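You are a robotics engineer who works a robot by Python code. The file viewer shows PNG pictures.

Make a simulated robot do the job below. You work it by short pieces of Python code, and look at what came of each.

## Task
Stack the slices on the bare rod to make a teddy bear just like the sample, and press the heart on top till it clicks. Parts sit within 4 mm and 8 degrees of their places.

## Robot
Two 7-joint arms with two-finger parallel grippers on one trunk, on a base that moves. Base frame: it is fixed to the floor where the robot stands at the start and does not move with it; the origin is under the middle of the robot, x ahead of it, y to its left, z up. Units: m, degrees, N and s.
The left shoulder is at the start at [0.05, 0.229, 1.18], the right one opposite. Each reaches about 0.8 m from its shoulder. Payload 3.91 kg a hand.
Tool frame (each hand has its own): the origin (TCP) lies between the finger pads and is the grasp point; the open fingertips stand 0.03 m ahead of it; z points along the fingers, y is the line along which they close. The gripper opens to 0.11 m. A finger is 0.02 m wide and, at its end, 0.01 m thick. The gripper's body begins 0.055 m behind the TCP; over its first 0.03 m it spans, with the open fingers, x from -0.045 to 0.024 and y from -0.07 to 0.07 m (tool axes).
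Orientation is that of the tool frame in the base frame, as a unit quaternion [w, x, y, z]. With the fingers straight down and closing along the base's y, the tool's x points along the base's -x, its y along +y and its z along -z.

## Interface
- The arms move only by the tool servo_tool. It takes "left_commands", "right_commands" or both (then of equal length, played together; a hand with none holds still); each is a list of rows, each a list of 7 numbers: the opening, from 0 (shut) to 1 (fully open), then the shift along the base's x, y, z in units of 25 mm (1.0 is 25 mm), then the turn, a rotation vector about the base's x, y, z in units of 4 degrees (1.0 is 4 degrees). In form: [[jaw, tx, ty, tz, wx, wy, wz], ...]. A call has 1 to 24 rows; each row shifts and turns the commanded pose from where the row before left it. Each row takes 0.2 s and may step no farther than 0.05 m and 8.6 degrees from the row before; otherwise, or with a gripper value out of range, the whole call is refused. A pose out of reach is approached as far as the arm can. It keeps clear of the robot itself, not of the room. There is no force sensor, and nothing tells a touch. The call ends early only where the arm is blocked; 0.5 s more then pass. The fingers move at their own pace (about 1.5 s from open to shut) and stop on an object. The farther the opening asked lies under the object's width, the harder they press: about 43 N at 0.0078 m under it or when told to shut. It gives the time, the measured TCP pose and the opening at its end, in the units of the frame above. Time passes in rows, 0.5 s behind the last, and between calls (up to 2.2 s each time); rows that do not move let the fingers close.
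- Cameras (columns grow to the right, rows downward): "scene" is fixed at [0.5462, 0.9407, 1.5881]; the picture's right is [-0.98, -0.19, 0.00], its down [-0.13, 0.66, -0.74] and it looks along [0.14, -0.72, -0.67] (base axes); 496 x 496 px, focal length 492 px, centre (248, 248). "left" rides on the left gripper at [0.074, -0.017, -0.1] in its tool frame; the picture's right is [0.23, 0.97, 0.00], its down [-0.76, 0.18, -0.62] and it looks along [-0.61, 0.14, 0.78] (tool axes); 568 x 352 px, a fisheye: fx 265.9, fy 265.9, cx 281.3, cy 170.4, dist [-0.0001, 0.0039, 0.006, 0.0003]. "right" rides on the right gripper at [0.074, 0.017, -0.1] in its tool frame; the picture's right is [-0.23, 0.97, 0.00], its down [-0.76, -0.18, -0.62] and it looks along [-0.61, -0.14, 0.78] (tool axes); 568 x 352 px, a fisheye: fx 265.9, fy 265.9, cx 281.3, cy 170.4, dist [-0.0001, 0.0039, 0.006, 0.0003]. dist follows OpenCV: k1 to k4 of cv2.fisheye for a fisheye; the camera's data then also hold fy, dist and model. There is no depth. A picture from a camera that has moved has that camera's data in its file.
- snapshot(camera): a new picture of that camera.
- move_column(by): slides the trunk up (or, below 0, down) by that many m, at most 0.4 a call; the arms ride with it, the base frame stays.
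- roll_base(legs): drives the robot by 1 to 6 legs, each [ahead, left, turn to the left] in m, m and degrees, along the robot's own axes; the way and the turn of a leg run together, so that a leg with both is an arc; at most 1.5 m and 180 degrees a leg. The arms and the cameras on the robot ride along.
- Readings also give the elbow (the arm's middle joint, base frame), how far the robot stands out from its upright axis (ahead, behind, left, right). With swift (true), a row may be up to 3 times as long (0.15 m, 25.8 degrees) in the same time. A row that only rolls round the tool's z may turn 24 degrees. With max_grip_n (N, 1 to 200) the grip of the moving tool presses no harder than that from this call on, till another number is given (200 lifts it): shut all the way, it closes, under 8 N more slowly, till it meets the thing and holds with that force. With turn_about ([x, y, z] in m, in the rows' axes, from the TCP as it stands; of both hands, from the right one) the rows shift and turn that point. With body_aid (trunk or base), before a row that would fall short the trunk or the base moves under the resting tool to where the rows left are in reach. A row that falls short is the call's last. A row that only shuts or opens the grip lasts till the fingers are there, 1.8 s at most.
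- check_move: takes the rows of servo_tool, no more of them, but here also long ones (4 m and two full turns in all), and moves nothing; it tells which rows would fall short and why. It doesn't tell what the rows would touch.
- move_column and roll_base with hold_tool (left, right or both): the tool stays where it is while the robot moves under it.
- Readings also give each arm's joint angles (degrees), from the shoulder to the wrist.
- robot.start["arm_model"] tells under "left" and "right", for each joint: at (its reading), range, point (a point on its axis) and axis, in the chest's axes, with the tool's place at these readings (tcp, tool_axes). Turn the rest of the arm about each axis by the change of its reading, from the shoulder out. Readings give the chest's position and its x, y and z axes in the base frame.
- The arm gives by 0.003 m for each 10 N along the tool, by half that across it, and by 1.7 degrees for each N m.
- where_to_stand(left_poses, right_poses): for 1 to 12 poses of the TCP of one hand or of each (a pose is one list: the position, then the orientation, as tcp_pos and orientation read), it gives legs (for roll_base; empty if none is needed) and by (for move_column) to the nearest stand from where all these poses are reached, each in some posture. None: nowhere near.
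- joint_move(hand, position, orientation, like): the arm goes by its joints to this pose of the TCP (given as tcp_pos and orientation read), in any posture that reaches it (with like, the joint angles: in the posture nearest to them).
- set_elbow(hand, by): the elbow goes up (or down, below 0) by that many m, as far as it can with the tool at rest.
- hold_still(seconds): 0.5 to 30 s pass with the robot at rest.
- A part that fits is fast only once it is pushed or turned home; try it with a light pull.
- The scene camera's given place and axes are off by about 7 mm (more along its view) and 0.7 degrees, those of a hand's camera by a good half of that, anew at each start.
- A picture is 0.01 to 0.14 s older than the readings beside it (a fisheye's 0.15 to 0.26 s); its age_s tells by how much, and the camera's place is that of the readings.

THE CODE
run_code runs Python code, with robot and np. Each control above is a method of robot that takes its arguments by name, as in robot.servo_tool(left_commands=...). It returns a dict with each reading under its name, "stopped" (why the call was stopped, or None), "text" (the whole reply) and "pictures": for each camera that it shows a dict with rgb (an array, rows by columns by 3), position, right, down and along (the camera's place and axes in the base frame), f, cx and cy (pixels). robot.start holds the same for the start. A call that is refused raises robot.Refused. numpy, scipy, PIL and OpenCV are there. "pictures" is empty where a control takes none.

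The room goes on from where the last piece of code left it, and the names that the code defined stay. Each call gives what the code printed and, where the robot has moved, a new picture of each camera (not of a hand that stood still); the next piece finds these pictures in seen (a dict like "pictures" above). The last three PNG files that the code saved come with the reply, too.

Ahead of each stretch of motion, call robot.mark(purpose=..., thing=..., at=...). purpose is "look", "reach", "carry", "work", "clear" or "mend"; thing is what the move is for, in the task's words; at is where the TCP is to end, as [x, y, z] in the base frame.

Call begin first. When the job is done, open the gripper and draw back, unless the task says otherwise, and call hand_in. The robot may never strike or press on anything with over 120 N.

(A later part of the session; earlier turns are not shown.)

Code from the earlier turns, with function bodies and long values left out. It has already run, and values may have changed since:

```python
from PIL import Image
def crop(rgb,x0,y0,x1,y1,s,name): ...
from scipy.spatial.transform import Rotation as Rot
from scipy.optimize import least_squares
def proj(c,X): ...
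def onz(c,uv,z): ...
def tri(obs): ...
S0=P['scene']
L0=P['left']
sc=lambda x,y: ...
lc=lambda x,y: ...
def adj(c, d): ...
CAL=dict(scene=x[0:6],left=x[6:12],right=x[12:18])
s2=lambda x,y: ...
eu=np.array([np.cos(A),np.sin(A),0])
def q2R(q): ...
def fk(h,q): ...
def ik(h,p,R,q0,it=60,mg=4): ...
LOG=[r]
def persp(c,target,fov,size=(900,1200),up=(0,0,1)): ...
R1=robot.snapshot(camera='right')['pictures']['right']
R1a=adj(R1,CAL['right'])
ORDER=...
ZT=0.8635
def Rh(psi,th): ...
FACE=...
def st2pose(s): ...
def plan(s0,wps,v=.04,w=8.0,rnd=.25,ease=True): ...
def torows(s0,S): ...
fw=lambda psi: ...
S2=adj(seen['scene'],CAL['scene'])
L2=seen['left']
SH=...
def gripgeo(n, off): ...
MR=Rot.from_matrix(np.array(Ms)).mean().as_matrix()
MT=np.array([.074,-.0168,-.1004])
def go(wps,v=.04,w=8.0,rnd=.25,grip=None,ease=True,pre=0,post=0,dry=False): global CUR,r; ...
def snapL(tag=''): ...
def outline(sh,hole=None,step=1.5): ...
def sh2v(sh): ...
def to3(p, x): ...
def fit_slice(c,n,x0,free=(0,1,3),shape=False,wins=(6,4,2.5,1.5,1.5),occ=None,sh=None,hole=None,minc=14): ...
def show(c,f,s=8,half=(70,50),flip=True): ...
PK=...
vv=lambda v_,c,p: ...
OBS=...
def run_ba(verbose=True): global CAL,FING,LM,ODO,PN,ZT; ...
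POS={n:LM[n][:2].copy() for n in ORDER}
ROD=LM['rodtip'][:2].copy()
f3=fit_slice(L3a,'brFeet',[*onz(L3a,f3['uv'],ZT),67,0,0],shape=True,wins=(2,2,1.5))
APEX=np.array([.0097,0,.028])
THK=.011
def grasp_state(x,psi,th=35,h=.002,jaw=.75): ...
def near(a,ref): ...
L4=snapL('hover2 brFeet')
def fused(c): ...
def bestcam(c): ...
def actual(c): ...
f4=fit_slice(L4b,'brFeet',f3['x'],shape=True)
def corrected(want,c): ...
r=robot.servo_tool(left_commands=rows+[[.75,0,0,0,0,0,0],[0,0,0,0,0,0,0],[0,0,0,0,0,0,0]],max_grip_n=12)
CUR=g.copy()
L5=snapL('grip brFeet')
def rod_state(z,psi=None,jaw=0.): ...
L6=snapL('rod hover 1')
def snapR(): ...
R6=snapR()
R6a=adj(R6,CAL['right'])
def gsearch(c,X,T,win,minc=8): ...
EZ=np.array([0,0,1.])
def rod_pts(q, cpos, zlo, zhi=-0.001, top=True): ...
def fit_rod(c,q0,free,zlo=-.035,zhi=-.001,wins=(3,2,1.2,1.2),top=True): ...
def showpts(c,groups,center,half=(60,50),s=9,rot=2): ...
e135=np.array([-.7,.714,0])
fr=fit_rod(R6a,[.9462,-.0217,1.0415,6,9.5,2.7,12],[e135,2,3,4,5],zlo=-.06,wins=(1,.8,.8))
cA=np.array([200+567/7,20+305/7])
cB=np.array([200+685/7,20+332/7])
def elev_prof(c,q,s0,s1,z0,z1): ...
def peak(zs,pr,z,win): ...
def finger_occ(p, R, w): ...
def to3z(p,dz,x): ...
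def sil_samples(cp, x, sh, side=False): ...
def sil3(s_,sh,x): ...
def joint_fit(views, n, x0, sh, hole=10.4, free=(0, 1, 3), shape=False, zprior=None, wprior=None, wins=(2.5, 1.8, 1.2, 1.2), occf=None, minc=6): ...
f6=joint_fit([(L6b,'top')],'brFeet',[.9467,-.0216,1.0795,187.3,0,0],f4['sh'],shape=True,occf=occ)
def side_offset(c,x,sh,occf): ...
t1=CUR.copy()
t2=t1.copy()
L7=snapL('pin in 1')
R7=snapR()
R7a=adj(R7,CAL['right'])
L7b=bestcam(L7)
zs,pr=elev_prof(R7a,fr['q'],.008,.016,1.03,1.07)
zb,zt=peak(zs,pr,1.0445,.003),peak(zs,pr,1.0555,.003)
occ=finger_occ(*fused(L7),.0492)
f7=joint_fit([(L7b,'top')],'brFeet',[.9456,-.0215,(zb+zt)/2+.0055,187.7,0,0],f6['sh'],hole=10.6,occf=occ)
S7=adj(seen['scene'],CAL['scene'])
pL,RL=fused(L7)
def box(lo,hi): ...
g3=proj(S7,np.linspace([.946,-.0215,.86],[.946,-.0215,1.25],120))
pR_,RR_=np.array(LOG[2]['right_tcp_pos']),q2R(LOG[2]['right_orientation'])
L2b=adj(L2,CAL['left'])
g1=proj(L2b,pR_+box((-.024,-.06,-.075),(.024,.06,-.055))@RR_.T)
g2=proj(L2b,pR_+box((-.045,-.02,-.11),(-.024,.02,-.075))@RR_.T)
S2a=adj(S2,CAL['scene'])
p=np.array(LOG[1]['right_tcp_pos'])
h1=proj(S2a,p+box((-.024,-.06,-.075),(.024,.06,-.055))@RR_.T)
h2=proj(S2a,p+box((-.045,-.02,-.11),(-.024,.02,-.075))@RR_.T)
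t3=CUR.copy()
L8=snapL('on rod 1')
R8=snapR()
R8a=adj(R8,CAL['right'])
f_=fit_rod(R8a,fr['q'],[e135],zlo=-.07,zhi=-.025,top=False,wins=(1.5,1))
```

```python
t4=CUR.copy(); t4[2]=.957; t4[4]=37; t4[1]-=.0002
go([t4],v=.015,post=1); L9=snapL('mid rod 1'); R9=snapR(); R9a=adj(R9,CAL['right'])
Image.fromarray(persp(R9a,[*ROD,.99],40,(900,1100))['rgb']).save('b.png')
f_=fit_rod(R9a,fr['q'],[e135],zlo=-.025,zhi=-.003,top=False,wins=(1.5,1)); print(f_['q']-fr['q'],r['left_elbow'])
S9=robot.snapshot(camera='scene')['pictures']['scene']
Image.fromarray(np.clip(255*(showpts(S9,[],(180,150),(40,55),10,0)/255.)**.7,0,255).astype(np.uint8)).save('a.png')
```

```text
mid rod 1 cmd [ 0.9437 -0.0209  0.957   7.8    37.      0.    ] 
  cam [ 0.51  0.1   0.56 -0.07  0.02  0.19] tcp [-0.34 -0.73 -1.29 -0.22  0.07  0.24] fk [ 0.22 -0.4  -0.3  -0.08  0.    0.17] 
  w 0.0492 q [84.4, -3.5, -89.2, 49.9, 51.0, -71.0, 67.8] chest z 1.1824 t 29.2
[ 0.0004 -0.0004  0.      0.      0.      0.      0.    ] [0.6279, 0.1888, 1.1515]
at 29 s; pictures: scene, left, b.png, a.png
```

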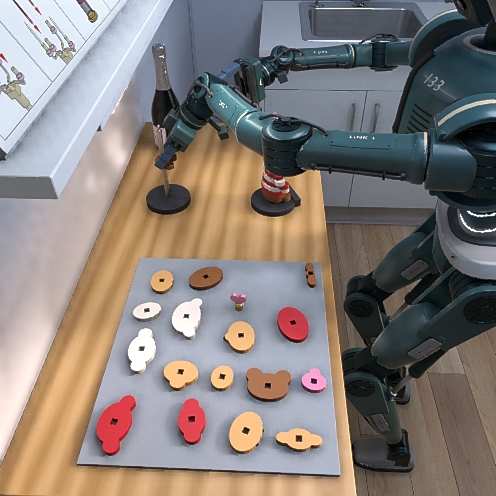

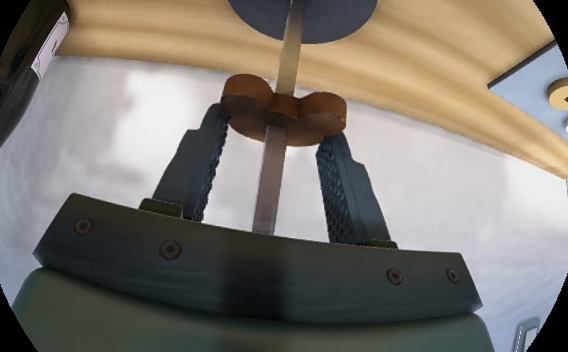

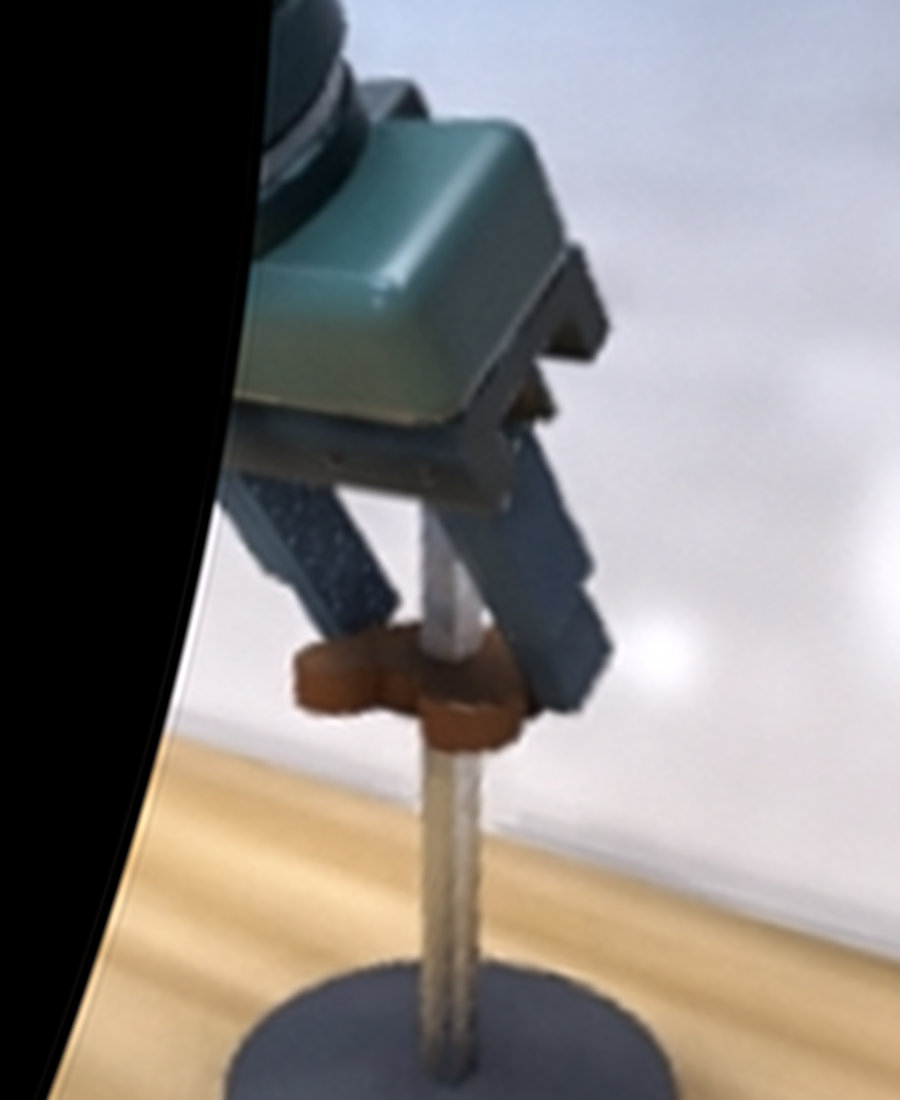

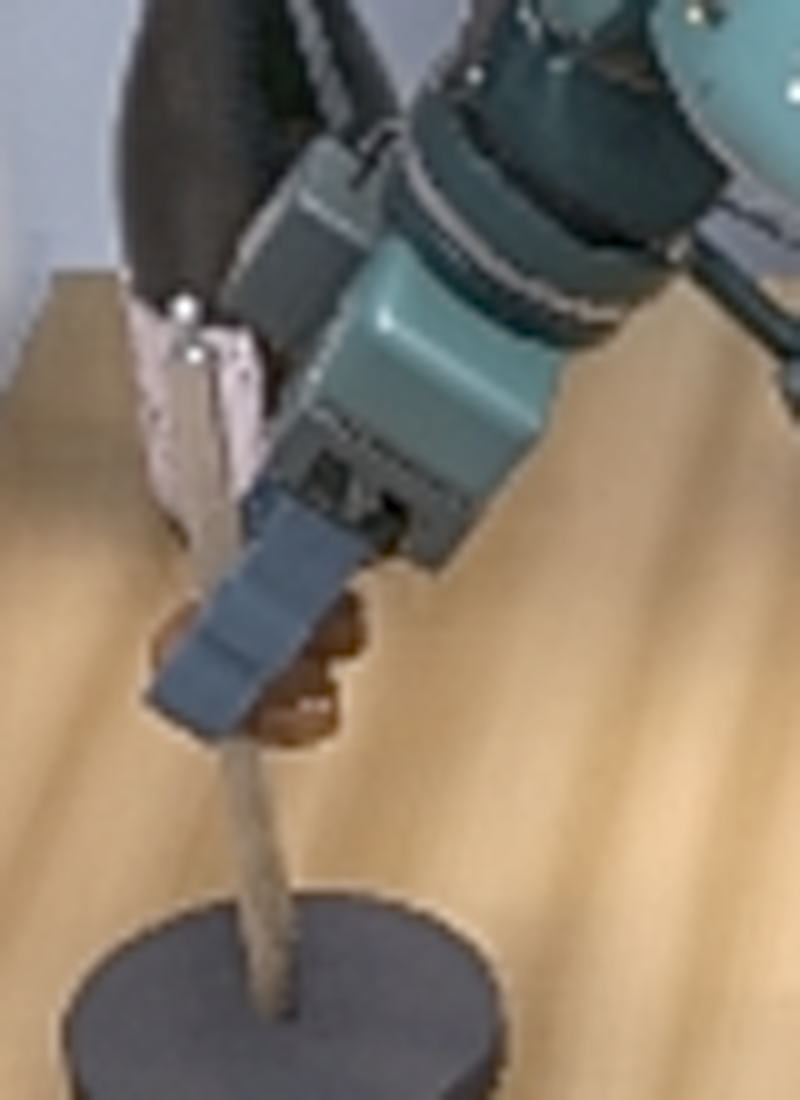

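```python
TILT=37.; ZBASE=.8575; ROD=np.array([.9458,-.0216]); PSR=7.8; ZSH=1.0409
Sa=adj(S0,CAL['scene'])
SAMP=tri([(Sa,s2(875,232)),(adj(R1,CAL['right']),vv(persp(R1a,[.677,-.055,.965],52),R1a,(478,260)))])[0][:2]; print('sample',SAMP)
HEART=np.array([.6962,.3051]); NSTACK=0; HEART_ON_TRAY=True
def hand_pts(p,R,w):
    P_=[];Rr=[]
    def add(pts,rad): 
        for q_ in pts: P_.append(q_);Rr.append(rad)
    for sy in(1,-1):
        add([(x_,sy*(w/2+.005),z_) for x_ in(-.005,.005) for z_ in(.023,.01,0)],.006); add([(x_,sy*(w/2+.008),z_) for x_ in(-.003,.003) for z_ in(-.01,-.025,-.04)],.009)
    add([(x_,y_,z_) for x_ in(-.014,.014) for y_ in np.linspace(-.055,.055,7) for z_ in(-.065,-.085)],.0115)
    add([(-.038,y_,z_) for y_ in(-.01,0,.01) for z_ in(-.067,-.085)],.008)
    add([(0,0,-.12),(0,0,-.15)],.042); add([(0,0,-.19)],.055); add([(.081,-.018,-.112)],.024); add([(.05,-.01,-.125)],.012)
    return p+np.array(P_)@R.T,np.array(Rr)
def cyl(P_,c,rad,z0,z1):
    dr=np.linalg.norm(P_[:,:2]-c,axis=1)-rad; dz=np.maximum(z0-P_[:,2],P_[:,2]-z1)
    return np.where((dr<0)&(dz<0),np.maximum(dr,dz),np.hypot(np.maximum(dr,0),np.maximum(dz,0)))
def clearance(S,held=None,verbose=True):
    q=np.array(r['left_joint angles'],float); ch=np.array(r['chest position']); best={}; qs=[]
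    for k,s_ in enumerate(S):
        p,R=st2pose(s_); q,e=ik('left',p-ch,R,q,mg=2); pts=fk('left',q)[2]+ch; qs.append(q)
        w=max(s_[5]*.11,held or 0); P_,Rr=hand_pts(p,R,w)
        P_=np.vstack([P_,np.linspace(pts[5],pts[3],8)]);Rr=np.r_[Rr,np.linspace(.04,.05,8)]
        if held: 
            ring=s_[:3]+np.array([[np.cos(a)*.03,np.sin(a)*held/2,.002] for a in np.arange(0,6.28,.4)])@Rot.from_euler('z',s_[3],degrees=True).as_matrix().T
        d=dict(sample=np.minimum.reduce([cyl(P_,SAMP,.052,.84,.955),cyl(P_,SAMP,.036,.84,1.046),cyl(P_,SAMP,.017,.84,1.086)]),rod=cyl(P_,ROD,.005,.84,1.054),
               shelf=np.hypot(np.maximum(.844-P_@eu,0),np.maximum(1.348-P_[:,2],0)),rhand=np.min([np.linalg.norm(P_-c_,axis=1)-rr for c_,rr in(((.84,-.19,1.09),.015),((.84,-.19,.985),.015),((.79,-.26,1.10),.04),((.71,-.25,1.08),.03))],0))
        if HEART_ON_TRAY: d['heart']=cyl(P_,HEART,.016,.84,.888)
        for n_,v_ in d.items():
            m=(v_-Rr).min()
            if n_ not in best or m<best[n_][0]: best[n_]=(round(float(m),3),k)
        if held:
            for n_,m in(('held-rod',cyl(ring,ROD,.005,.84,1.054).min()-.005),('held-heart',cyl(ring,HEART,.016,.84,.888).min()-.005 if HEART_ON_TRAY else 1)):
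                if n_ not in best or m<best[n_][0]: best[n_]=(round(float(m),3),k)
        if e>2e-3: best['ikfail']=(round(e,3),k)
    if verbose: print(len(S),'rows; clearance',best,'\n  q end',np.round(q),'q range',np.round(np.min(qs,0)),np.round(np.max(qs,0)))
    return best
def chk(s0,S):
    k=int(np.ceil(len(S)/24)); idx=sorted(set(list(range(k-1,len(S),k))+[len(S)-1]))[-24:]
    t=robot.check_move(left_commands=torows(s0,S[idx]))['text']; print('check:',t); return t
WID={n:gripgeo(n,180)[0]/1000 for n in ORDER}; print({k:round(v,3) for k,v in WID.items()})
def retreat_path(s0,n,psi,jaw,zh=.874):
    a=s0.copy(); a[:3]+=-.032*fw(s0[3])+[0,0,.04]
    g=grasp_state(POS[n],psi,TILT,jaw=jaw); g[2]=zh
    b=a.copy(); b[:3]+=[-.035,.11,0]; b[2]=max(min(a[2]+.03,1.02),.94); b[3]+=(psi-a[3])*.2; b[5]=(a[5]+jaw)/2
    c=g.copy(); c[2]=.925
    return [a,b,c,g]
seat=CUR.copy(); seat[2]=.8616; op=seat.copy(); op[5]=.68
wps=retreat_path(op,'brLegs',95.6,.9); S=plan(op,wps,v=.035,w=7.5)
S_all=np.vstack([plan(CUR,[seat],v=.02),S]); clearance(S_all); chk(CUR,S_all)
```

```text
sample [ 0.6835 -0.0605]
{'brFeet': np.float64(0.058), 'brLegs': np.float64(0.076), 'brEll': np.float64(0.074), 'redEll': np.float64(0.08), 'whBig': np.float64(0.097), 'redBig': np.float64(0.1), 'whSide': np.float64(0.094), 'redSide': np.float64(0.076), 'whOval': np.float64(0.053), 'pink': np.float64(0.042), 'tanB': np.float64(0.046), 'muzzle': np.float64(0.06), 'nose': np.float64(0.068), 'eyes': np.float64(0.068), 'tanA': np.float64(0.06), 'tanEars': np.float64(0.072), 'brEars': np.float64(0.066)}
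27 rows; clearance {'sample': (0.019, 7), 'rod': (-0.007, 0), 'shelf': (0.169, 0), 'rhand': (0.082, 7), 'heart': (0.045, 18)} 
  q end [  68.   78.  -91.  118.   51. -101.  140.] q range [  68.   -7.  -93.   42.   46. -110.   68.] [ 83.  79. -87. 122.  54. -61. 140.]
check: every row is in reach
at 29 s; pictures: scene
```

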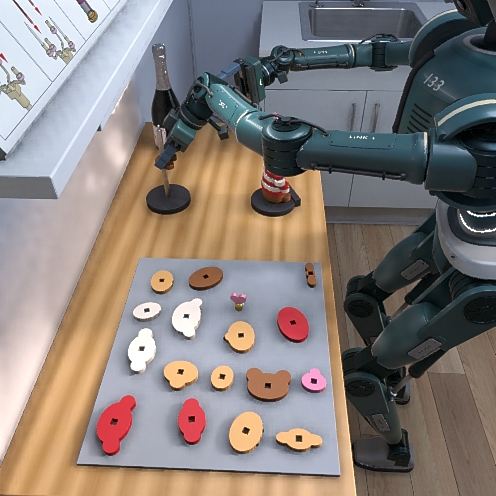

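```python
go([seat],v=.018,post=1); L10=snapL('seat 1')
robot.mark(purpose='clear',thing='first slice, now on the stand',at=[float(v) for v in st2pose(wps[0])[0]])
def release(jaw):
    global r
    r=robot.servo_tool(left_commands=[[float(jaw),0,0,0,0,0,0]]); LOG.append(r); CUR[5]=jaw
release(.68); L11=snapL('released 1'); R11=snapR()
Image.fromarray(np.vstack([showpts(L10,[],(285,115),(90,50),6),showpts(L11,[],(285,115),(90,50),6)])).save('a.png')
Image.fromarray(persp(adj(R11,CAL['right']),[*ROD,.88],25,(1100,900))['rgb']).save('b.png')
```

```text
seat 1 cmd [ 0.9437 -0.0209  0.8616  7.8    37.      0.    ] 
  cam [ 1.1  -1.24  0.76 -0.02 -0.01 -0.23] tcp [-0.44 -1.32  0.87  0.   -0.18 -0.18] fk [-0.96 -1.66 -0.27 -0.13 -0.11 -0.19] 
  w 0.0492 q [75.8, -6.7, -93.7, 41.8, 46.8, -61.2, 70.2] chest z 1.1817 t 30.9
released 1 cmd [ 0.9437 -0.0209  0.8616  7.8    37.      0.68  ] 
  cam [ 1.2  -1.26  0.83 -0.02 -0.02 -0.23] tcp [-0.28 -1.21  0.89 -0.22 -0.06 -0.11] fk [-0.93 -1.84 -0.22 -0.11 -0.07 -0.15] 
  w 0.075 q [75.8, -6.7, -93.7, 41.9, 46.7, -61.3, 70.3] chest z 1.1816 t 31.7
at 32 s; pictures: scene, left, a.png, b.png
```

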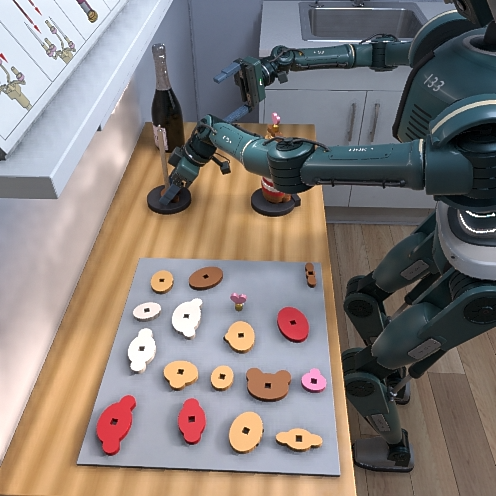

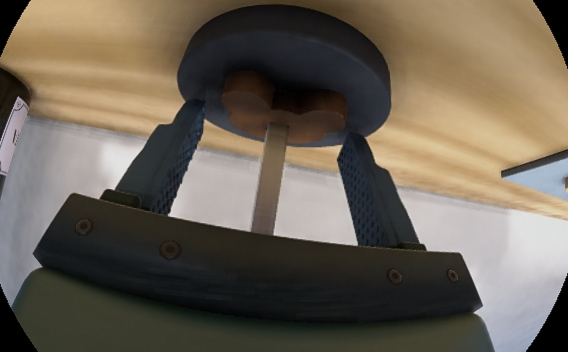

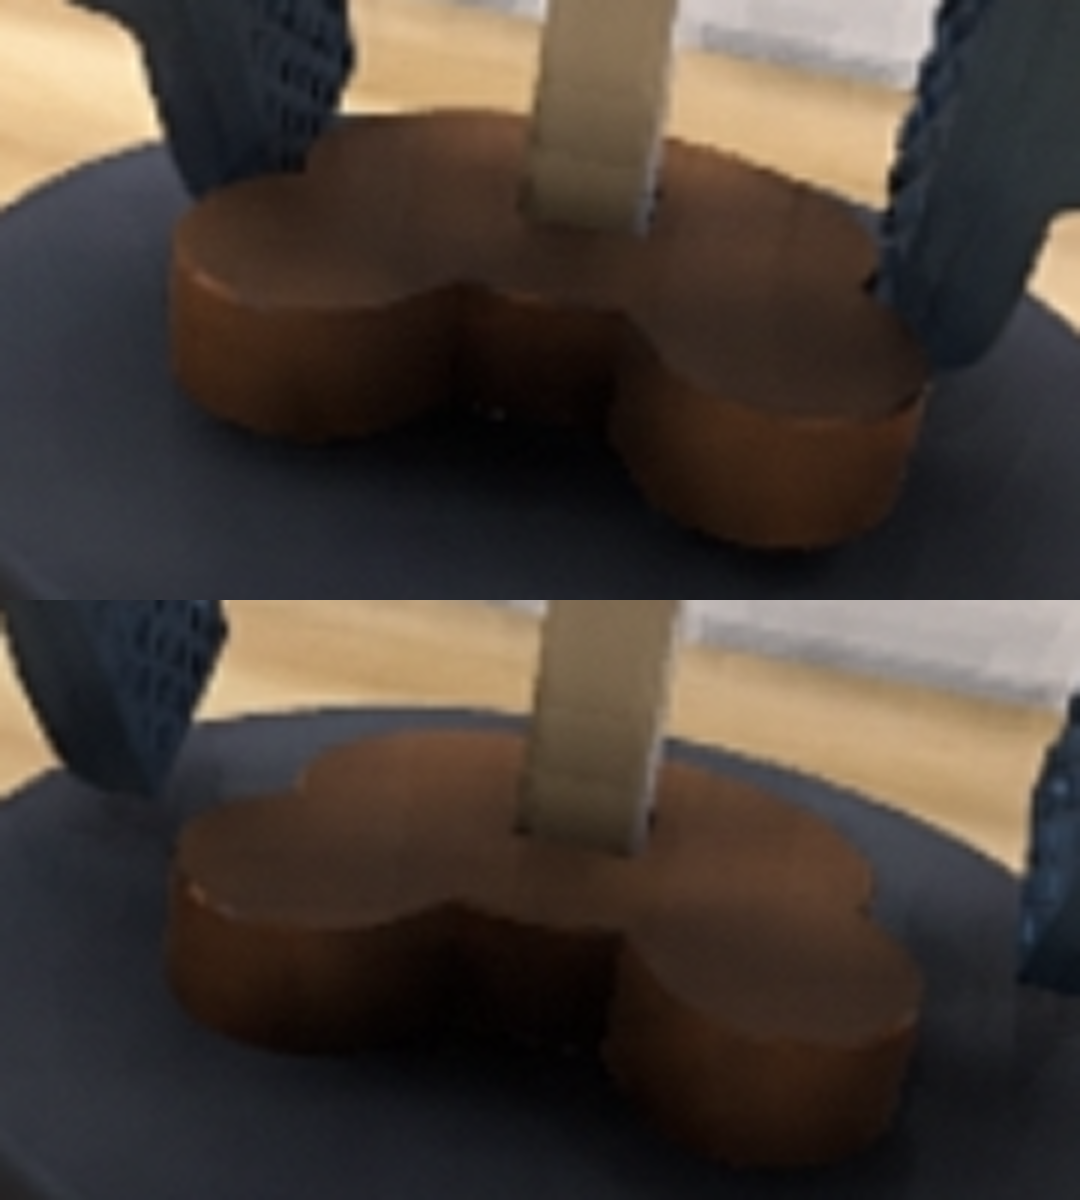

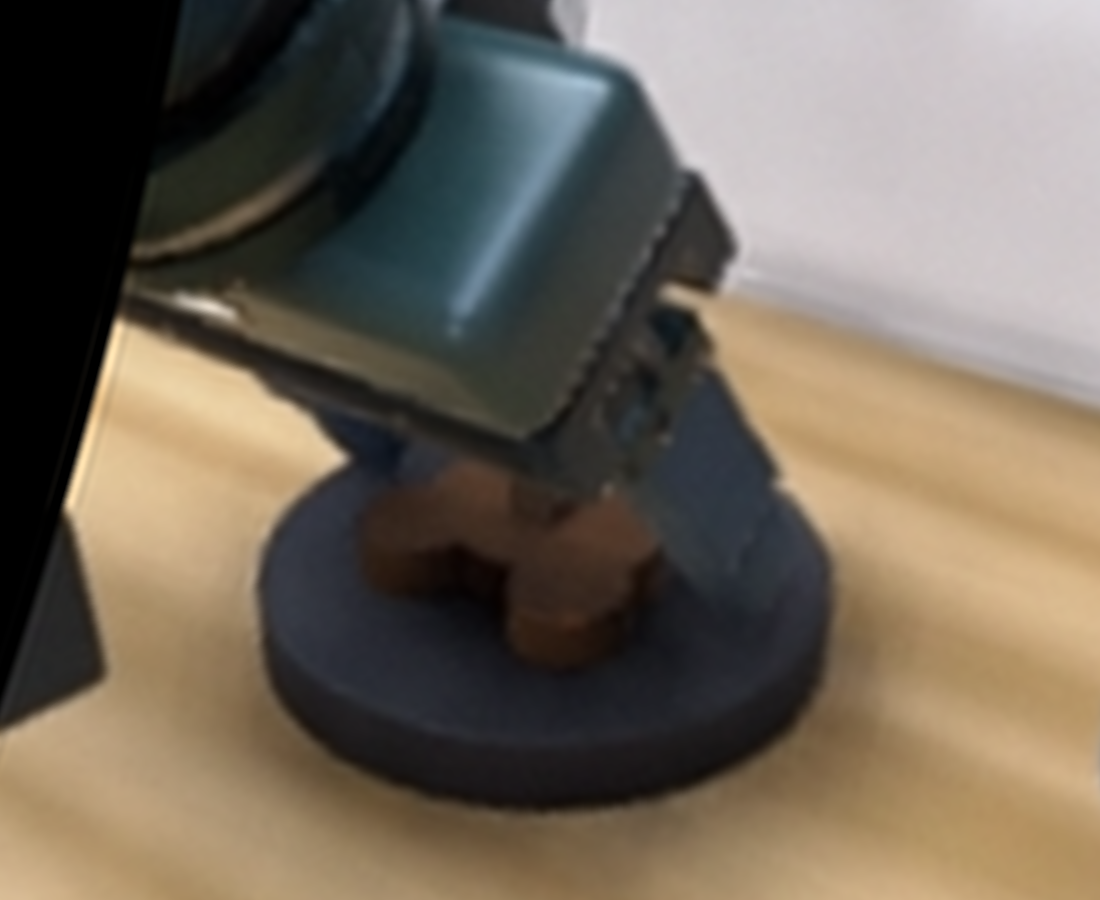

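```python
def back_state(s0):
    a=s0.copy(); a[:3]+=-.028*fw(s0[3])+.008*fw(s0[3]+90)+[0,0,.045]; return a
def reach_path(a,n,psi,jaw,zh=.874,th=None):
    g=grasp_state(POS[n],psi,TILT if th is None else th,jaw=jaw); g[2]=zh
    b=a.copy(); b[:3]+=[-.03,.11,0]; b[2]=max(min(a[2]+.02,1.02),.94); b[3]+=(psi-a[3])*.2; b[5]=(a[5]+jaw)/2
    c=g.copy(); c[2]=.925
    return [b,c,g]
a=back_state(CUR); wps=[a]+reach_path(a,'brLegs',95.6,.9); S=plan(CUR,wps,v=.036,w=7.5); clearance(S); 
robot.mark(purpose='reach',thing='second slice (brown with legs)',at=[float(v) for v in st2pose(grasp_state(POS['brLegs'],95.6,TILT))[0]])
go(wps,v=.036,w=7.5,post=1); NSTACK=1
def measure_pick(n,tag=None,yaw=None):
    global Lh,fh
    Lh=snapL('hover '+n); cb=bestcam(Lh); y0=FACE[n] if yaw is None else yaw
    f=fit_slice(cb,n,[*POS[n],ZT,y0,0,0],shape=True,wins=(6,4,3,2))
    fh=joint_fit([(cb,'top')],n,f['x'],f['sh'],f['hole'],shape=True,wins=(1.8,1.2,1.2))
    print(n,'x',fh['x'][:4],'vs map mm',(fh['x'][:2]-POS[n])*1000,'shape',sh2v(fh['sh']),'hole',round(fh['hole'],2),'rms',round(fh['rms'],2),fh['n'])
    Image.fromarray(show(cb,fh,5,(130,80))).save('a.png'); return fh
measure_pick('brLegs')
```

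```text
20 rows; clearance {'sample': (0.024, 1), 'rod': (0.012, 2), 'shelf': (0.19, 5), 'rhand': (0.086, 0), 'heart': (0.045, 11)} 
  q end [  69.   78.  -92.  118.   51. -100.  139.] q range [  69.   -3.  -94.   50.   46. -110.   73.] [ 83.  79. -88. 121.  55. -65. 139.]
hover brLegs cmd [ 0.61    0.4741  0.874  95.6    37.      0.9   ] 
  cam [-1.48  0.34  0.23 -0.08  0.03 -0.27] tcp [-1.2  -1.65  0.1  -0.14 -0.01 -0.29] fk [-1.65 -0.41  0.64 -0.11 -0.03 -0.2 ] 
  w 0.0987 q [66.4, 78.1, -89.8, 118.1, 50.1, -100.4, 139.6] chest z 1.1843 t 36.1
brLegs x [  0.6097   0.4686   0.86   -84.7595] vs map mm [-0.146  -6.9996] shape [24.2531 33.718  19.0548 24.2819 12.8501 13.5252] hole 10.27 rms 0.34 271
at 36 s; pictures: scene, left, a.png
```

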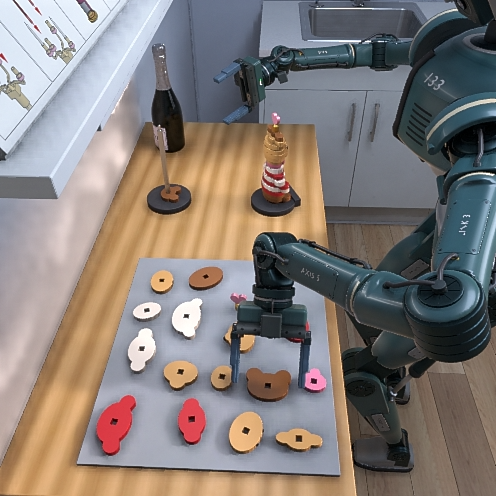

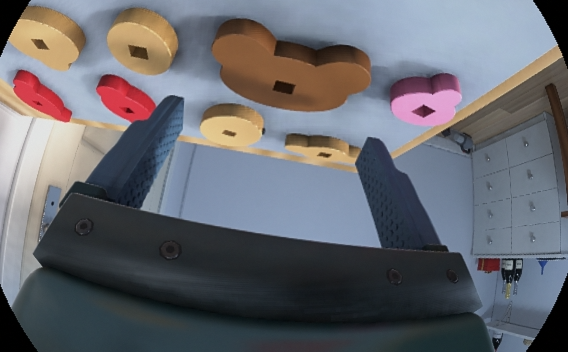

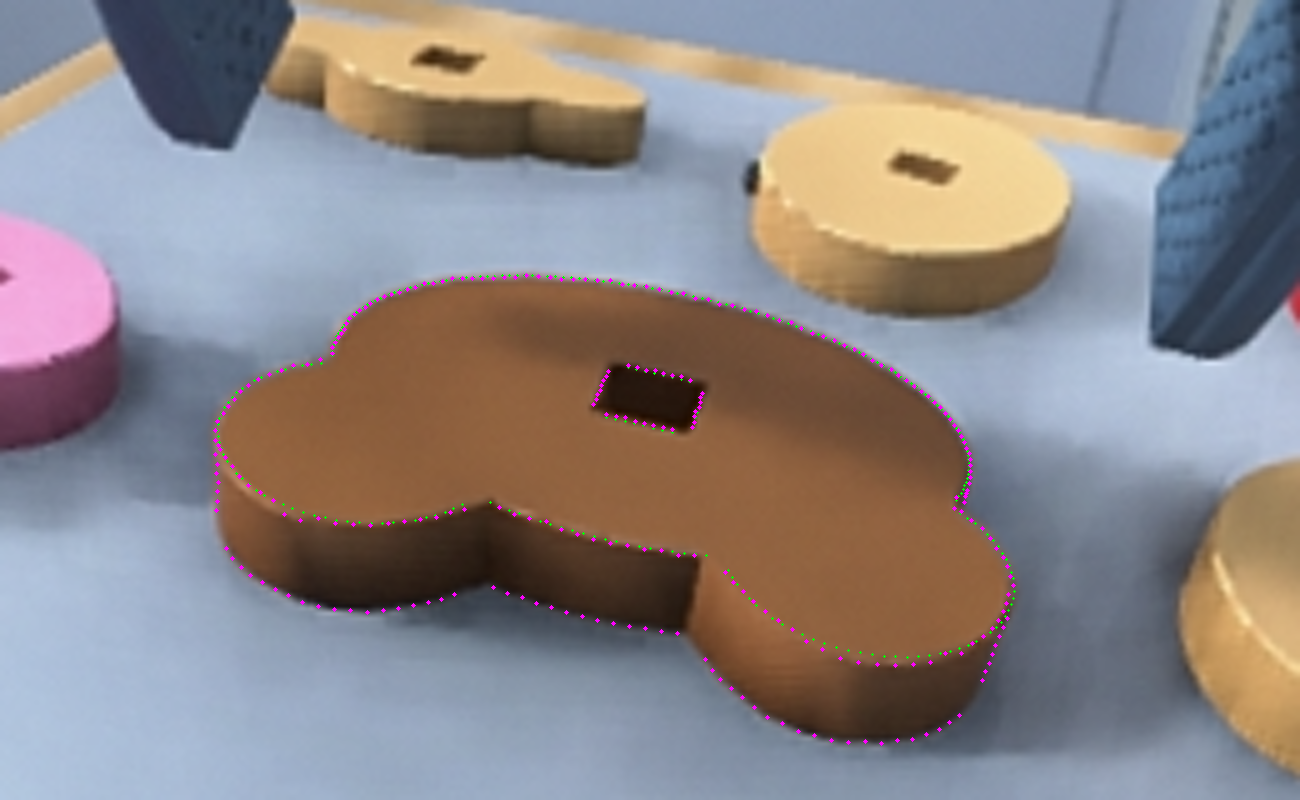

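```python
def addpic(key,c,items,sg=.25):
    p,R=fused(c); d=dict(c); d['right'],d['down'],d['along']=(R@MR).T; d['position']=p+R@MT; PK[key]=(d,'left',1); cb=adj(d,CAL['left'])
    for n,uv in items.items():
        nm=n.split('#')[0]; X=onz(cb,np.array(uv,float),ZT); f=fit_slice(cb,nm,[*X,FACE[nm],0,0],shape=True,wins=(3,2.5,2,1.5))
        print(key,n,f['uv']-uv,f['x'][:4],(f['x'][:2]-POS[nm])*1000,round(f['rms'],2),sh2v(f['sh'])[:2],round(f['hole'],1)); OBS.append((key,n,f['uv'],sg))
addpic('H2',Lh,dict(brLegs=fh['uv'],pink=(424,111),tanB=(141,53),muzzle=(41,44),eyes=(229.5,133),tanEars=(325,155),redSide=(128,110)))
addpic('L4',L4,{'brFeet#2':f4['uv'],'brEll':(443,105),'redEll':(44,20)})
addpic('L5',L5,{'brEll':(447,146),'redEll':(26,59)})
OBS.append(('L3','brFeet#2',f3['uv'],.2))
addpic('L6',L6,{'tanA':(536,27)}); addpic('L8',L8,{'tanA':(544,47.5)})
PK['R6']=(R6,'right',1)
OBS+=[('L6','pinhead',np.array([200+595/7,20+462/7]),.4),('R2','pinhead',vv(persp(R6a,[.9465,-.0206,1.06],22,(1200,900)),R6a,(606,503)),.4)]; del PK['R6']
run_ba()
```

```text
H2 brLegs [ 0.0533 -0.0774] [  0.6097   0.4685   0.86   -84.8464] [-0.1493 -7.0844] 0.26 [24.3563 33.727 ] 10.3
H2 pink [-0.0375  0.241 ] [  0.5358   0.4459   0.86   -91.4761] [ 1.7793 -6.1636] 0.24 [16.6141 20.2371] 10.1
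H2 tanB [-2.3159 -1.0911] [  0.6877   0.4659   0.86   174.2908] [-2.6604 -6.7405] 0.29 [18.2567 22.4467] 10.4
H2 muzzle [-1.2051 -0.2547] [ 0.7589  0.4697  0.86   91.9228] [-4.2323 -6.8961] 0.22 [22.3879 29.6194] 10.1
H2 eyes [0.2561 0.1577] [  0.6297   0.5521   0.86   167.1635] [-0.7542 -9.8418] 0.23 [23.9396 33.2169] 10.1
H2 tanEars [-0.1006 -0.1006] [  0.5487   0.5495   0.86   -83.4307] [ 1.6589 -9.6496] 0.21 [17.319  21.0263] 10.1
H2 redSide [-0.1848  0.1908] [  0.716    0.5498   0.86   197.023 ] [-3.803  -9.2136] 0.2 [21.4904 27.9269] 10.2
L4 brFeet#2 [ 0.0027 -0.0006] [ 0.6921  0.2469  0.86   67.4788] [56.9707  7.3529] 0.26 [18.4928 24.4894] 10.3
L4 brEll [0.9233 0.1304] [  0.7791   0.2444   0.86   -47.3184] [-0.2145  1.998 ] 0.31 [26.7065 37.2313] 10.4
L4 redEll [-0.5124 -0.363 ] [ 0.587   0.3319  0.86   27.6896] [2.0027 0.3333] 0.13 [27.1212 40.2736] 10.4
L5 brEll [-0.3412  0.411 ] [  0.778    0.2442   0.86   -47.496 ] [-1.3296  1.8431] 0.3 [26.667  37.3284] 10.4
L5 redEll [0.2331 0.9982] [ 0.5848  0.3321  0.86   28.3066] [-0.1648  0.5207] 0.15 [27.4181 40.4244] 10.5
L6 tanA [ 0.3129 -0.9068] [  0.8636   0.2696   0.86   192.5233] [-2.6736 -0.8206] 0.16 [22.7803 30.2025] 10.3
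L8 tanA [0.1555 1.014 ] [  0.8645   0.2686   0.86   192.0606] [-1.7364 -1.7921] 0.2 [22.3934 30.275 ] 10.3
cost 21.712667239748153 dof 108 ZT 0.8588454534163749 0.0007783466639637975 odo [-0.0012 -0.0009  0.0015] [0.0012 0.0014 0.0018] finger [0.0096 0.0554 0.0277] [0.0002 0.0004 0.0013]
sd of tip height over tray 0.0005695880761308189
scene [ 0.5424 -0.3439  0.1718] [-0.1236 -4.427   0.4993] sd [0.1603 0.1616 0.1278] [2.7175 2.6992 2.1554]
left [-0.1826  0.2075 -0.3923] [ 2.2645 -0.5834  9.2444] sd [0.0779 0.0956 0.0531] [0.3199 0.7423 0.3651]
right [-0.1247  0.263  -0.1185] [-2.5725 -0.5021  1.2004] sd [0.1192 0.1016 0.0937] [0.4591 0.8303 0.8317]
left cam shift in tool mm [-4.6523  3.4113  7.5925]
{'pinhead': array([ 0.9469, -0.0214,  1.0518]), 'rodbase': array([ 0.9465, -0.021 ,  0.8568]), 'rodtip': array([ 0.9464, -0.0212,  1.0544])}
at 36 s; pictures: none, as the robot has not moved
```

```python
POS.update({n:LM[n][:2].copy() for n in ORDER[1:]})
Sa=adj(S0,CAL['scene']);La=adj(L0,CAL['left'])
R6a=adj(R6,CAL['right']); L6b=bestcam(L6)
fr=fit_rod(R6a,[.9465,-.0216,1.0405,7.8,9.7,2.8,12],[e135,2,4,5],zlo=-.06,wins=(1,.8,.8)); print('rod R',fr['q']); ZSH=fr['q'][2]
def rod_front(c,zsh,xy):
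    # rod axis from the left camera: outline edges give the side offset, the shoulder's front edge the depth
    q=np.array([xy[0],xy[1],zsh,PSR,9.6,2.7,12])
    for win in(2.5,1.5,1.,.8):
        R=Rot.from_euler('z',PSR,degrees=True).as_matrix()
        def pts(q):
            o=q[:3];h=q[4]/2000; cs=np.array([[-1,1,0],[-1,-1,0],[1,-1,0],[1,1,0]])*h@R.T+o; zz=np.arange(-.028,-.001,.0015)
            return np.vstack([cs[0]+zz[:,None]*EZ,cs[2]+zz[:,None]*EZ,np.linspace(cs[0],cs[1],12)[2:-2]]),np.vstack([np.tile(EZ,(2*len(zz),1)),np.tile(-R[:,1],(8,1))])
        X,T=pts(q); ok,e,nn=gsearch(c,X,T,win); ok2,e2,_=gsearch(c,X[-8:],T[-8:],min(win,1.3)); ok[-8:]=ok2; e[-8:]=e2
        s_=least_squares(lambda a:((proj(c,pts(q+[a[0]/1000,a[1]/1000,0,0,a[2],0,0])[0])-e)*nn).sum(1)[ok],np.zeros(3),loss='cauchy',f_scale=.4); q=q+[s_.x[0]/1000,s_.x[1]/1000,0,0,s_.x[2],0,0]
    return q,e[ok],proj(c,pts(q)[0])
c0=(onz(L6b,cA,ZSH)+onz(L6b,cB,ZSH))/2+.0048*fw(7.8); q6,_,_=rod_front(L6b,ZSH,c0); print('rod L6',c0,q6)
def slice_z(Rc,zguess):
    zs,pr=elev_prof(Rc,fr['q'],-.012,.012,zguess-.022,zguess+.012); zb,zt=peak(zs,pr,zguess-.011,.004),peak(zs,pr,zguess,.004); return (zb+zt)/2+.0055,zt-zb
z6=slice_z(R6a,1.079)[0]; occ=finger_occ(*fused(L6),.0492)
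g6=joint_fit([(L6b,'top')],'brFeet',[.9469,-.0215,z6,187.4,0,0],f6['sh'],10.6,shape=True,occf=occ); print('slice L6',g6['x'],sh2v(g6['sh']),side_offset(R6a,g6['x'],g6['sh'],occ))
pL,RL=fused(L6); hin=RL.T@(g6['x'][:3]-pL); print('hole in tool',hin)
for c in (L7,L8,L9,L10):
    p,R=fused(c); print(c['tag'],p+R@hin)
cb=bestcam(Lh); fh=joint_fit([(cb,'top')],'brLegs',[*POS['brLegs'],ZT,-84.8,0,0],fh['sh'],10.4,shape=True,wins=(3,2,1.2,1.2)); print(fh['x'],sh2v(fh['sh']),POS['brLegs'])
print('heart',tri([(Sa,sc(843,252)),(La,lc(475,650))]),'sample',tri([(Sa,s2(875,232)),(adj(R1,CAL['right']),vv(persp(R1a,[.677,-.055,.965],52),R1a,(478,260)))]))
```

```text
rod R [ 0.9468 -0.0219  1.0405  7.8     9.7206  2.7807 12.    ]
rod L6 [ 0.947  -0.0209  1.0405] [ 0.9484 -0.0208  1.0405  7.8    10.0729  2.7    12.    ]
slice L6 [  0.9486  -0.0211   1.079  187.4896   0.       0.    ] [18.3722 24.4484 16.8663 18.095  11.429  10.8768] ([(1, 8, -0.32)], array([-0.6933,  0.7206,  0.    ]))
hole in tool [0.0027 0.0002 0.0234]
pin in 1 [ 0.9471 -0.0215  1.0549]
on rod 1 [ 0.9473 -0.0203  1.0415]
mid rod 1 [ 0.9467 -0.0207  0.9647]
seat 1 [ 0.9465 -0.0218  0.87  ]
[  0.6091   0.4718   0.8588 -84.6852   0.       0.    ] [23.9399 34.0438 19.7551 24.4777 13.0344 13.7013] [0.6084 0.4741]
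heart (array([0.6944, 0.3064, 0.8882]), [array([-0.1, -0.2]), array([ 0.2, -0.2])]) sample (array([ 0.6834, -0.0611,  1.0507]), [array([-0.1, -0.3]), array([-0.5, -0.3])])
at 36 s; pictures: none, as the robot has not moved
```

```python
ROD=np.array([.9469,-.0211]); HEART=np.array([.6946,.3062]); ZBASE=.857
def finger_room(n,x,psi,w):
    out={}
    for m in ORDER[NSTACK:]:
        xm=x if m==n else [*POS[m],ZT,FACE[m],0,0]
        p,_,idx=outline(SH[m],step=1.); P_=to3(p[idx[:,0]>=0],xm)-(np.r_[x[:2],ZT]-.0015*fw(psi))
        a=P_@fw(psi); b=np.abs(P_@fw(psi+90))
        da=np.maximum(np.maximum(-.008-a,a-.014),0); db=np.maximum(np.maximum(w/2-b,b-w/2-.011),0); d=np.hypot(da,db).min()
        if d<.012: out[m]=round(float(d)*1000,1)
    return out
def pick(n,jaw,force=12,th=None,h=.002):
    global CUR,r,Lg
    th=TILT if th is None else th
    SH[n]=fh['sh']; psi=near(fh['x'][3]-180,CUR[3]); print('room',finger_room(n,fh['x'],psi,jaw*.11))
    g=corrected(grasp_state(fh['x'],psi,th,h=h,jaw=jaw),Lh); m=g.copy(); m[2]=(CUR[2]+ZT)/2
    rows=go([m,g],v=.009,dry=True)
    if abs(jaw-CUR[5])>.02: rows=[[jaw,0,0,0,0,0,0]]+[[jaw]+q[1:] for q in rows]
    r=robot.servo_tool(left_commands=rows+[[jaw,0,0,0,0,0,0],[0,0,0,0,0,0,0]],max_grip_n=force); LOG.append(r); CUR=g.copy(); CUR[5]=0
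    if r['stopped']: print(r['text'])
    Lg=snapL('grip '+n); return r['left_gripper_width']
for w in(.08,.084,.088): print(w,finger_room('brLegs',fh['x'],95.3,w))
wg=pick('brLegs',.75)
Image.fromarray(showpts(Lg,[],(282,120),(130,70),5)).save('a.png')
```

```text
0.08 {'brLegs': 4.9, 'pink': 7.0, 'tanB': 9.2}
0.084 {'brLegs': 6.6, 'pink': 5.1, 'tanB': 7.2}
0.088 {'brLegs': 8.4, 'pink': 3.2, 'tanB': 5.2}
room {'brLegs': 6.1, 'pink': 5.8, 'tanB': 8.0}
grip brLegs cmd [ 0.6108  0.4706  0.8495 95.4177 37.0043  0.    ] 
  cam [ 1.35 -1.58 -0.09 -0.14  0.2   0.01] tcp [-0.27 -3.29  1.32 -0.21  0.15 -0.04] fk [-0.2  -1.69 -0.85 -0.2   0.18 -0.02] 
  w 0.0692 q [68.0, 75.6, -95.6, 115.9, 48.9, -97.7, 142.1] chest z 1.1814 t 39.7
at 40 s; pictures: scene, left, a.png
```

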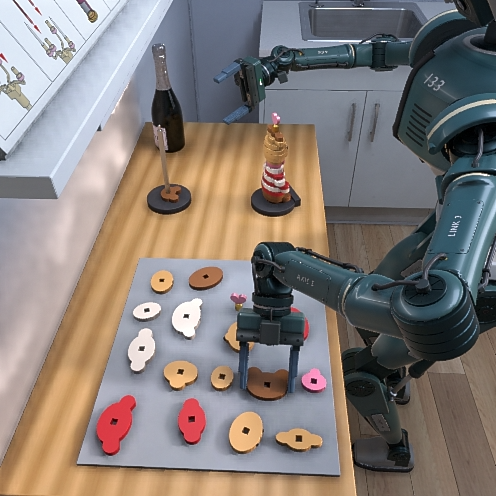

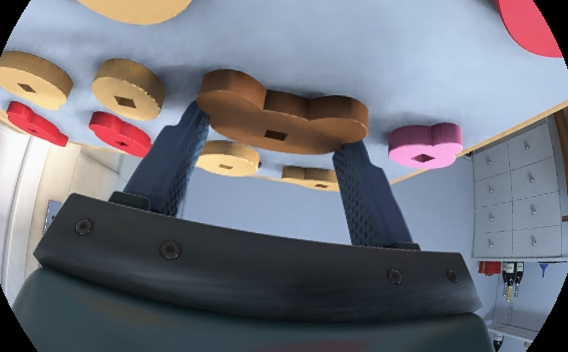

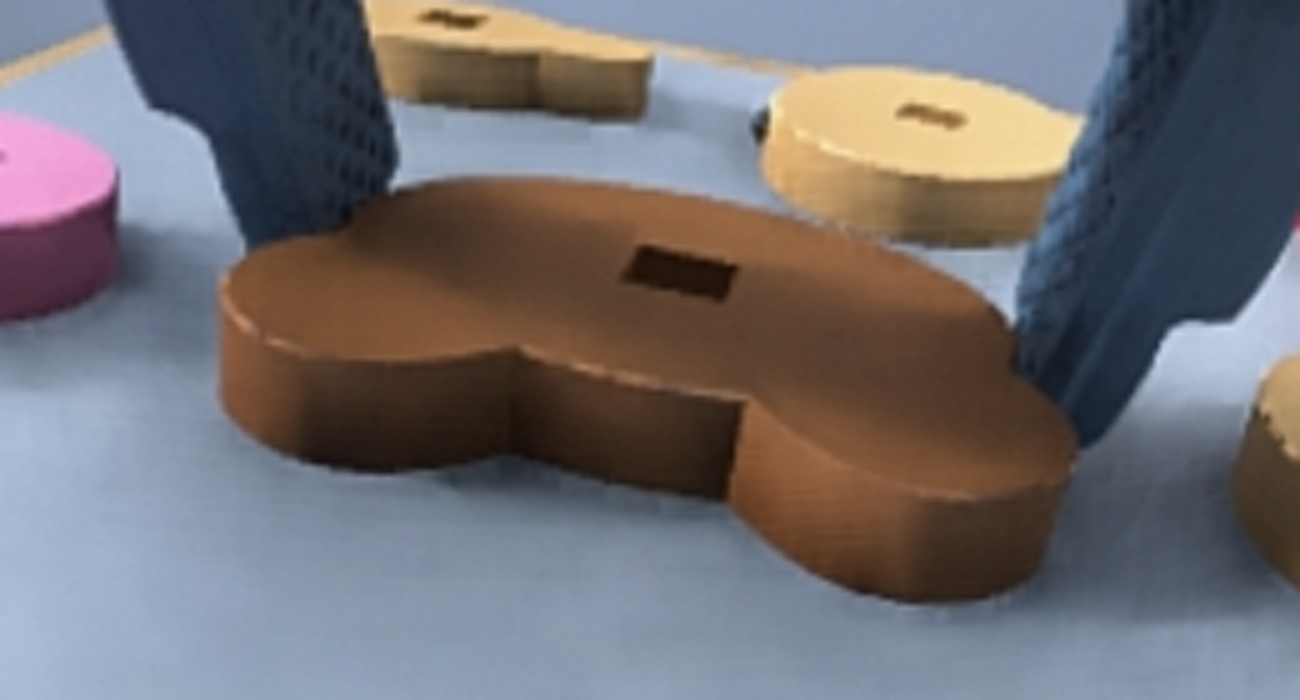

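```python
ZPIN=1.0535; BIAS=np.array([.00045,-.0008,-.0008]); WOFF=.3
def scaled(sh,k): return [tuple(np.array(e_,float)*k) for e_ in sh]
def gripw(n,sh): return 2*sh[0][3] if n in('brFeet','brLegs') or len(sh)<3 else 2*(sh[1][1]+sh[1][3])
def inhand(n,c,x0):
    cb=bestcam(c); p,R=fused(c); w=c['read']['left_gripper_width']; occ=finger_occ(p,R,w)
    f=fit_slice(cb,n,x0,minc=6,wins=(4,3,2),occ=lambda X,uv,p_:occ(cb['position'],X))
    f=joint_fit([(cb,'top')],n,f['x'],SH[n],10.5,shape=True,occf=occ)
    k=(w*1000-WOFF)/gripw(n,f['sh']); Xs=cb['position']+(f['x'][:3]-cb['position'])*k
    return f,Xs,k,cb,occ,p,R
def carry_plan(n,fwd=0.):
    global HIN,YAWIN
    psi=CUR[3]; x0=[*(CUR[:3]+(.0015+fwd)*fw(psi))[:2],ZT,psi+180,0,0]; x0[:2]=fh['x'][:2]
    f,Xs,k,cb,occ,p,R=inhand(n,Lg,x0); a_=actual(Lg); X=(Xs+f['x'][:3])/2
    HIN=R.T@(X-p); YAWIN=near(f['x'][3]-180-a_[3],0)
    print('in hand: scale',round(k,4),'hole from apex fwd,left,up mm',np.array([(X-a_[:3])@fw(psi),(X-a_[:3])@fw(psi+90),X[2]-a_[2]])*1000,'yaw',round(YAWIN,2),'rms',round(f['rms'],2))
    pr=PSR-YAWIN; R=Rh(pr,a_[4]); tcp=np.r_[ROD,ZPIN+.010+THK]-R@HIN-BIAS
    e=np.r_[tcp+R@APEX,pr,a_[4],0.]
    a=CUR.copy(); a[2]+=.065
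    d=(e-a)[:3]*[1,1,0]; d/=np.linalg.norm(d); m=e.copy(); m[:3]+=-.045*d+[0,0,.018]; m[3]=e[3]+(a[3]-e[3])*.07
    return [a,m,e],f,cb
wps,f,cb=carry_plan('brLegs'); Image.fromarray(show(cb,f,5,(130,70))).save('a.png')
S=plan(CUR,wps,v=.036,w=7.5); clearance(S,held=.077); chk(CUR,S)
```

```text
in hand: scale 0.989 hole from apex fwd,left,up mm [4.3347 0.2463 9.597 ] yaw -0.13 rms 0.29
20 rows; clearance {'sample': (0.065, 14), 'rod': (0.03, 18), 'shelf': (0.051, 17), 'rhand': (0.1, 19), 'heart': (0.042, 0), 'held-rod': (0.018, 18), 'held-heart': (0.065, 5)} 
  q end [ 95.  -3. -85.  50.  58. -79.  63.] q range [  70.   -3.  -94.   50.   51. -113.   63.] [ 96.  79. -85. 122.  58. -79. 140.]
check: every row is in reach
at 40 s; pictures: scene, a.png
```

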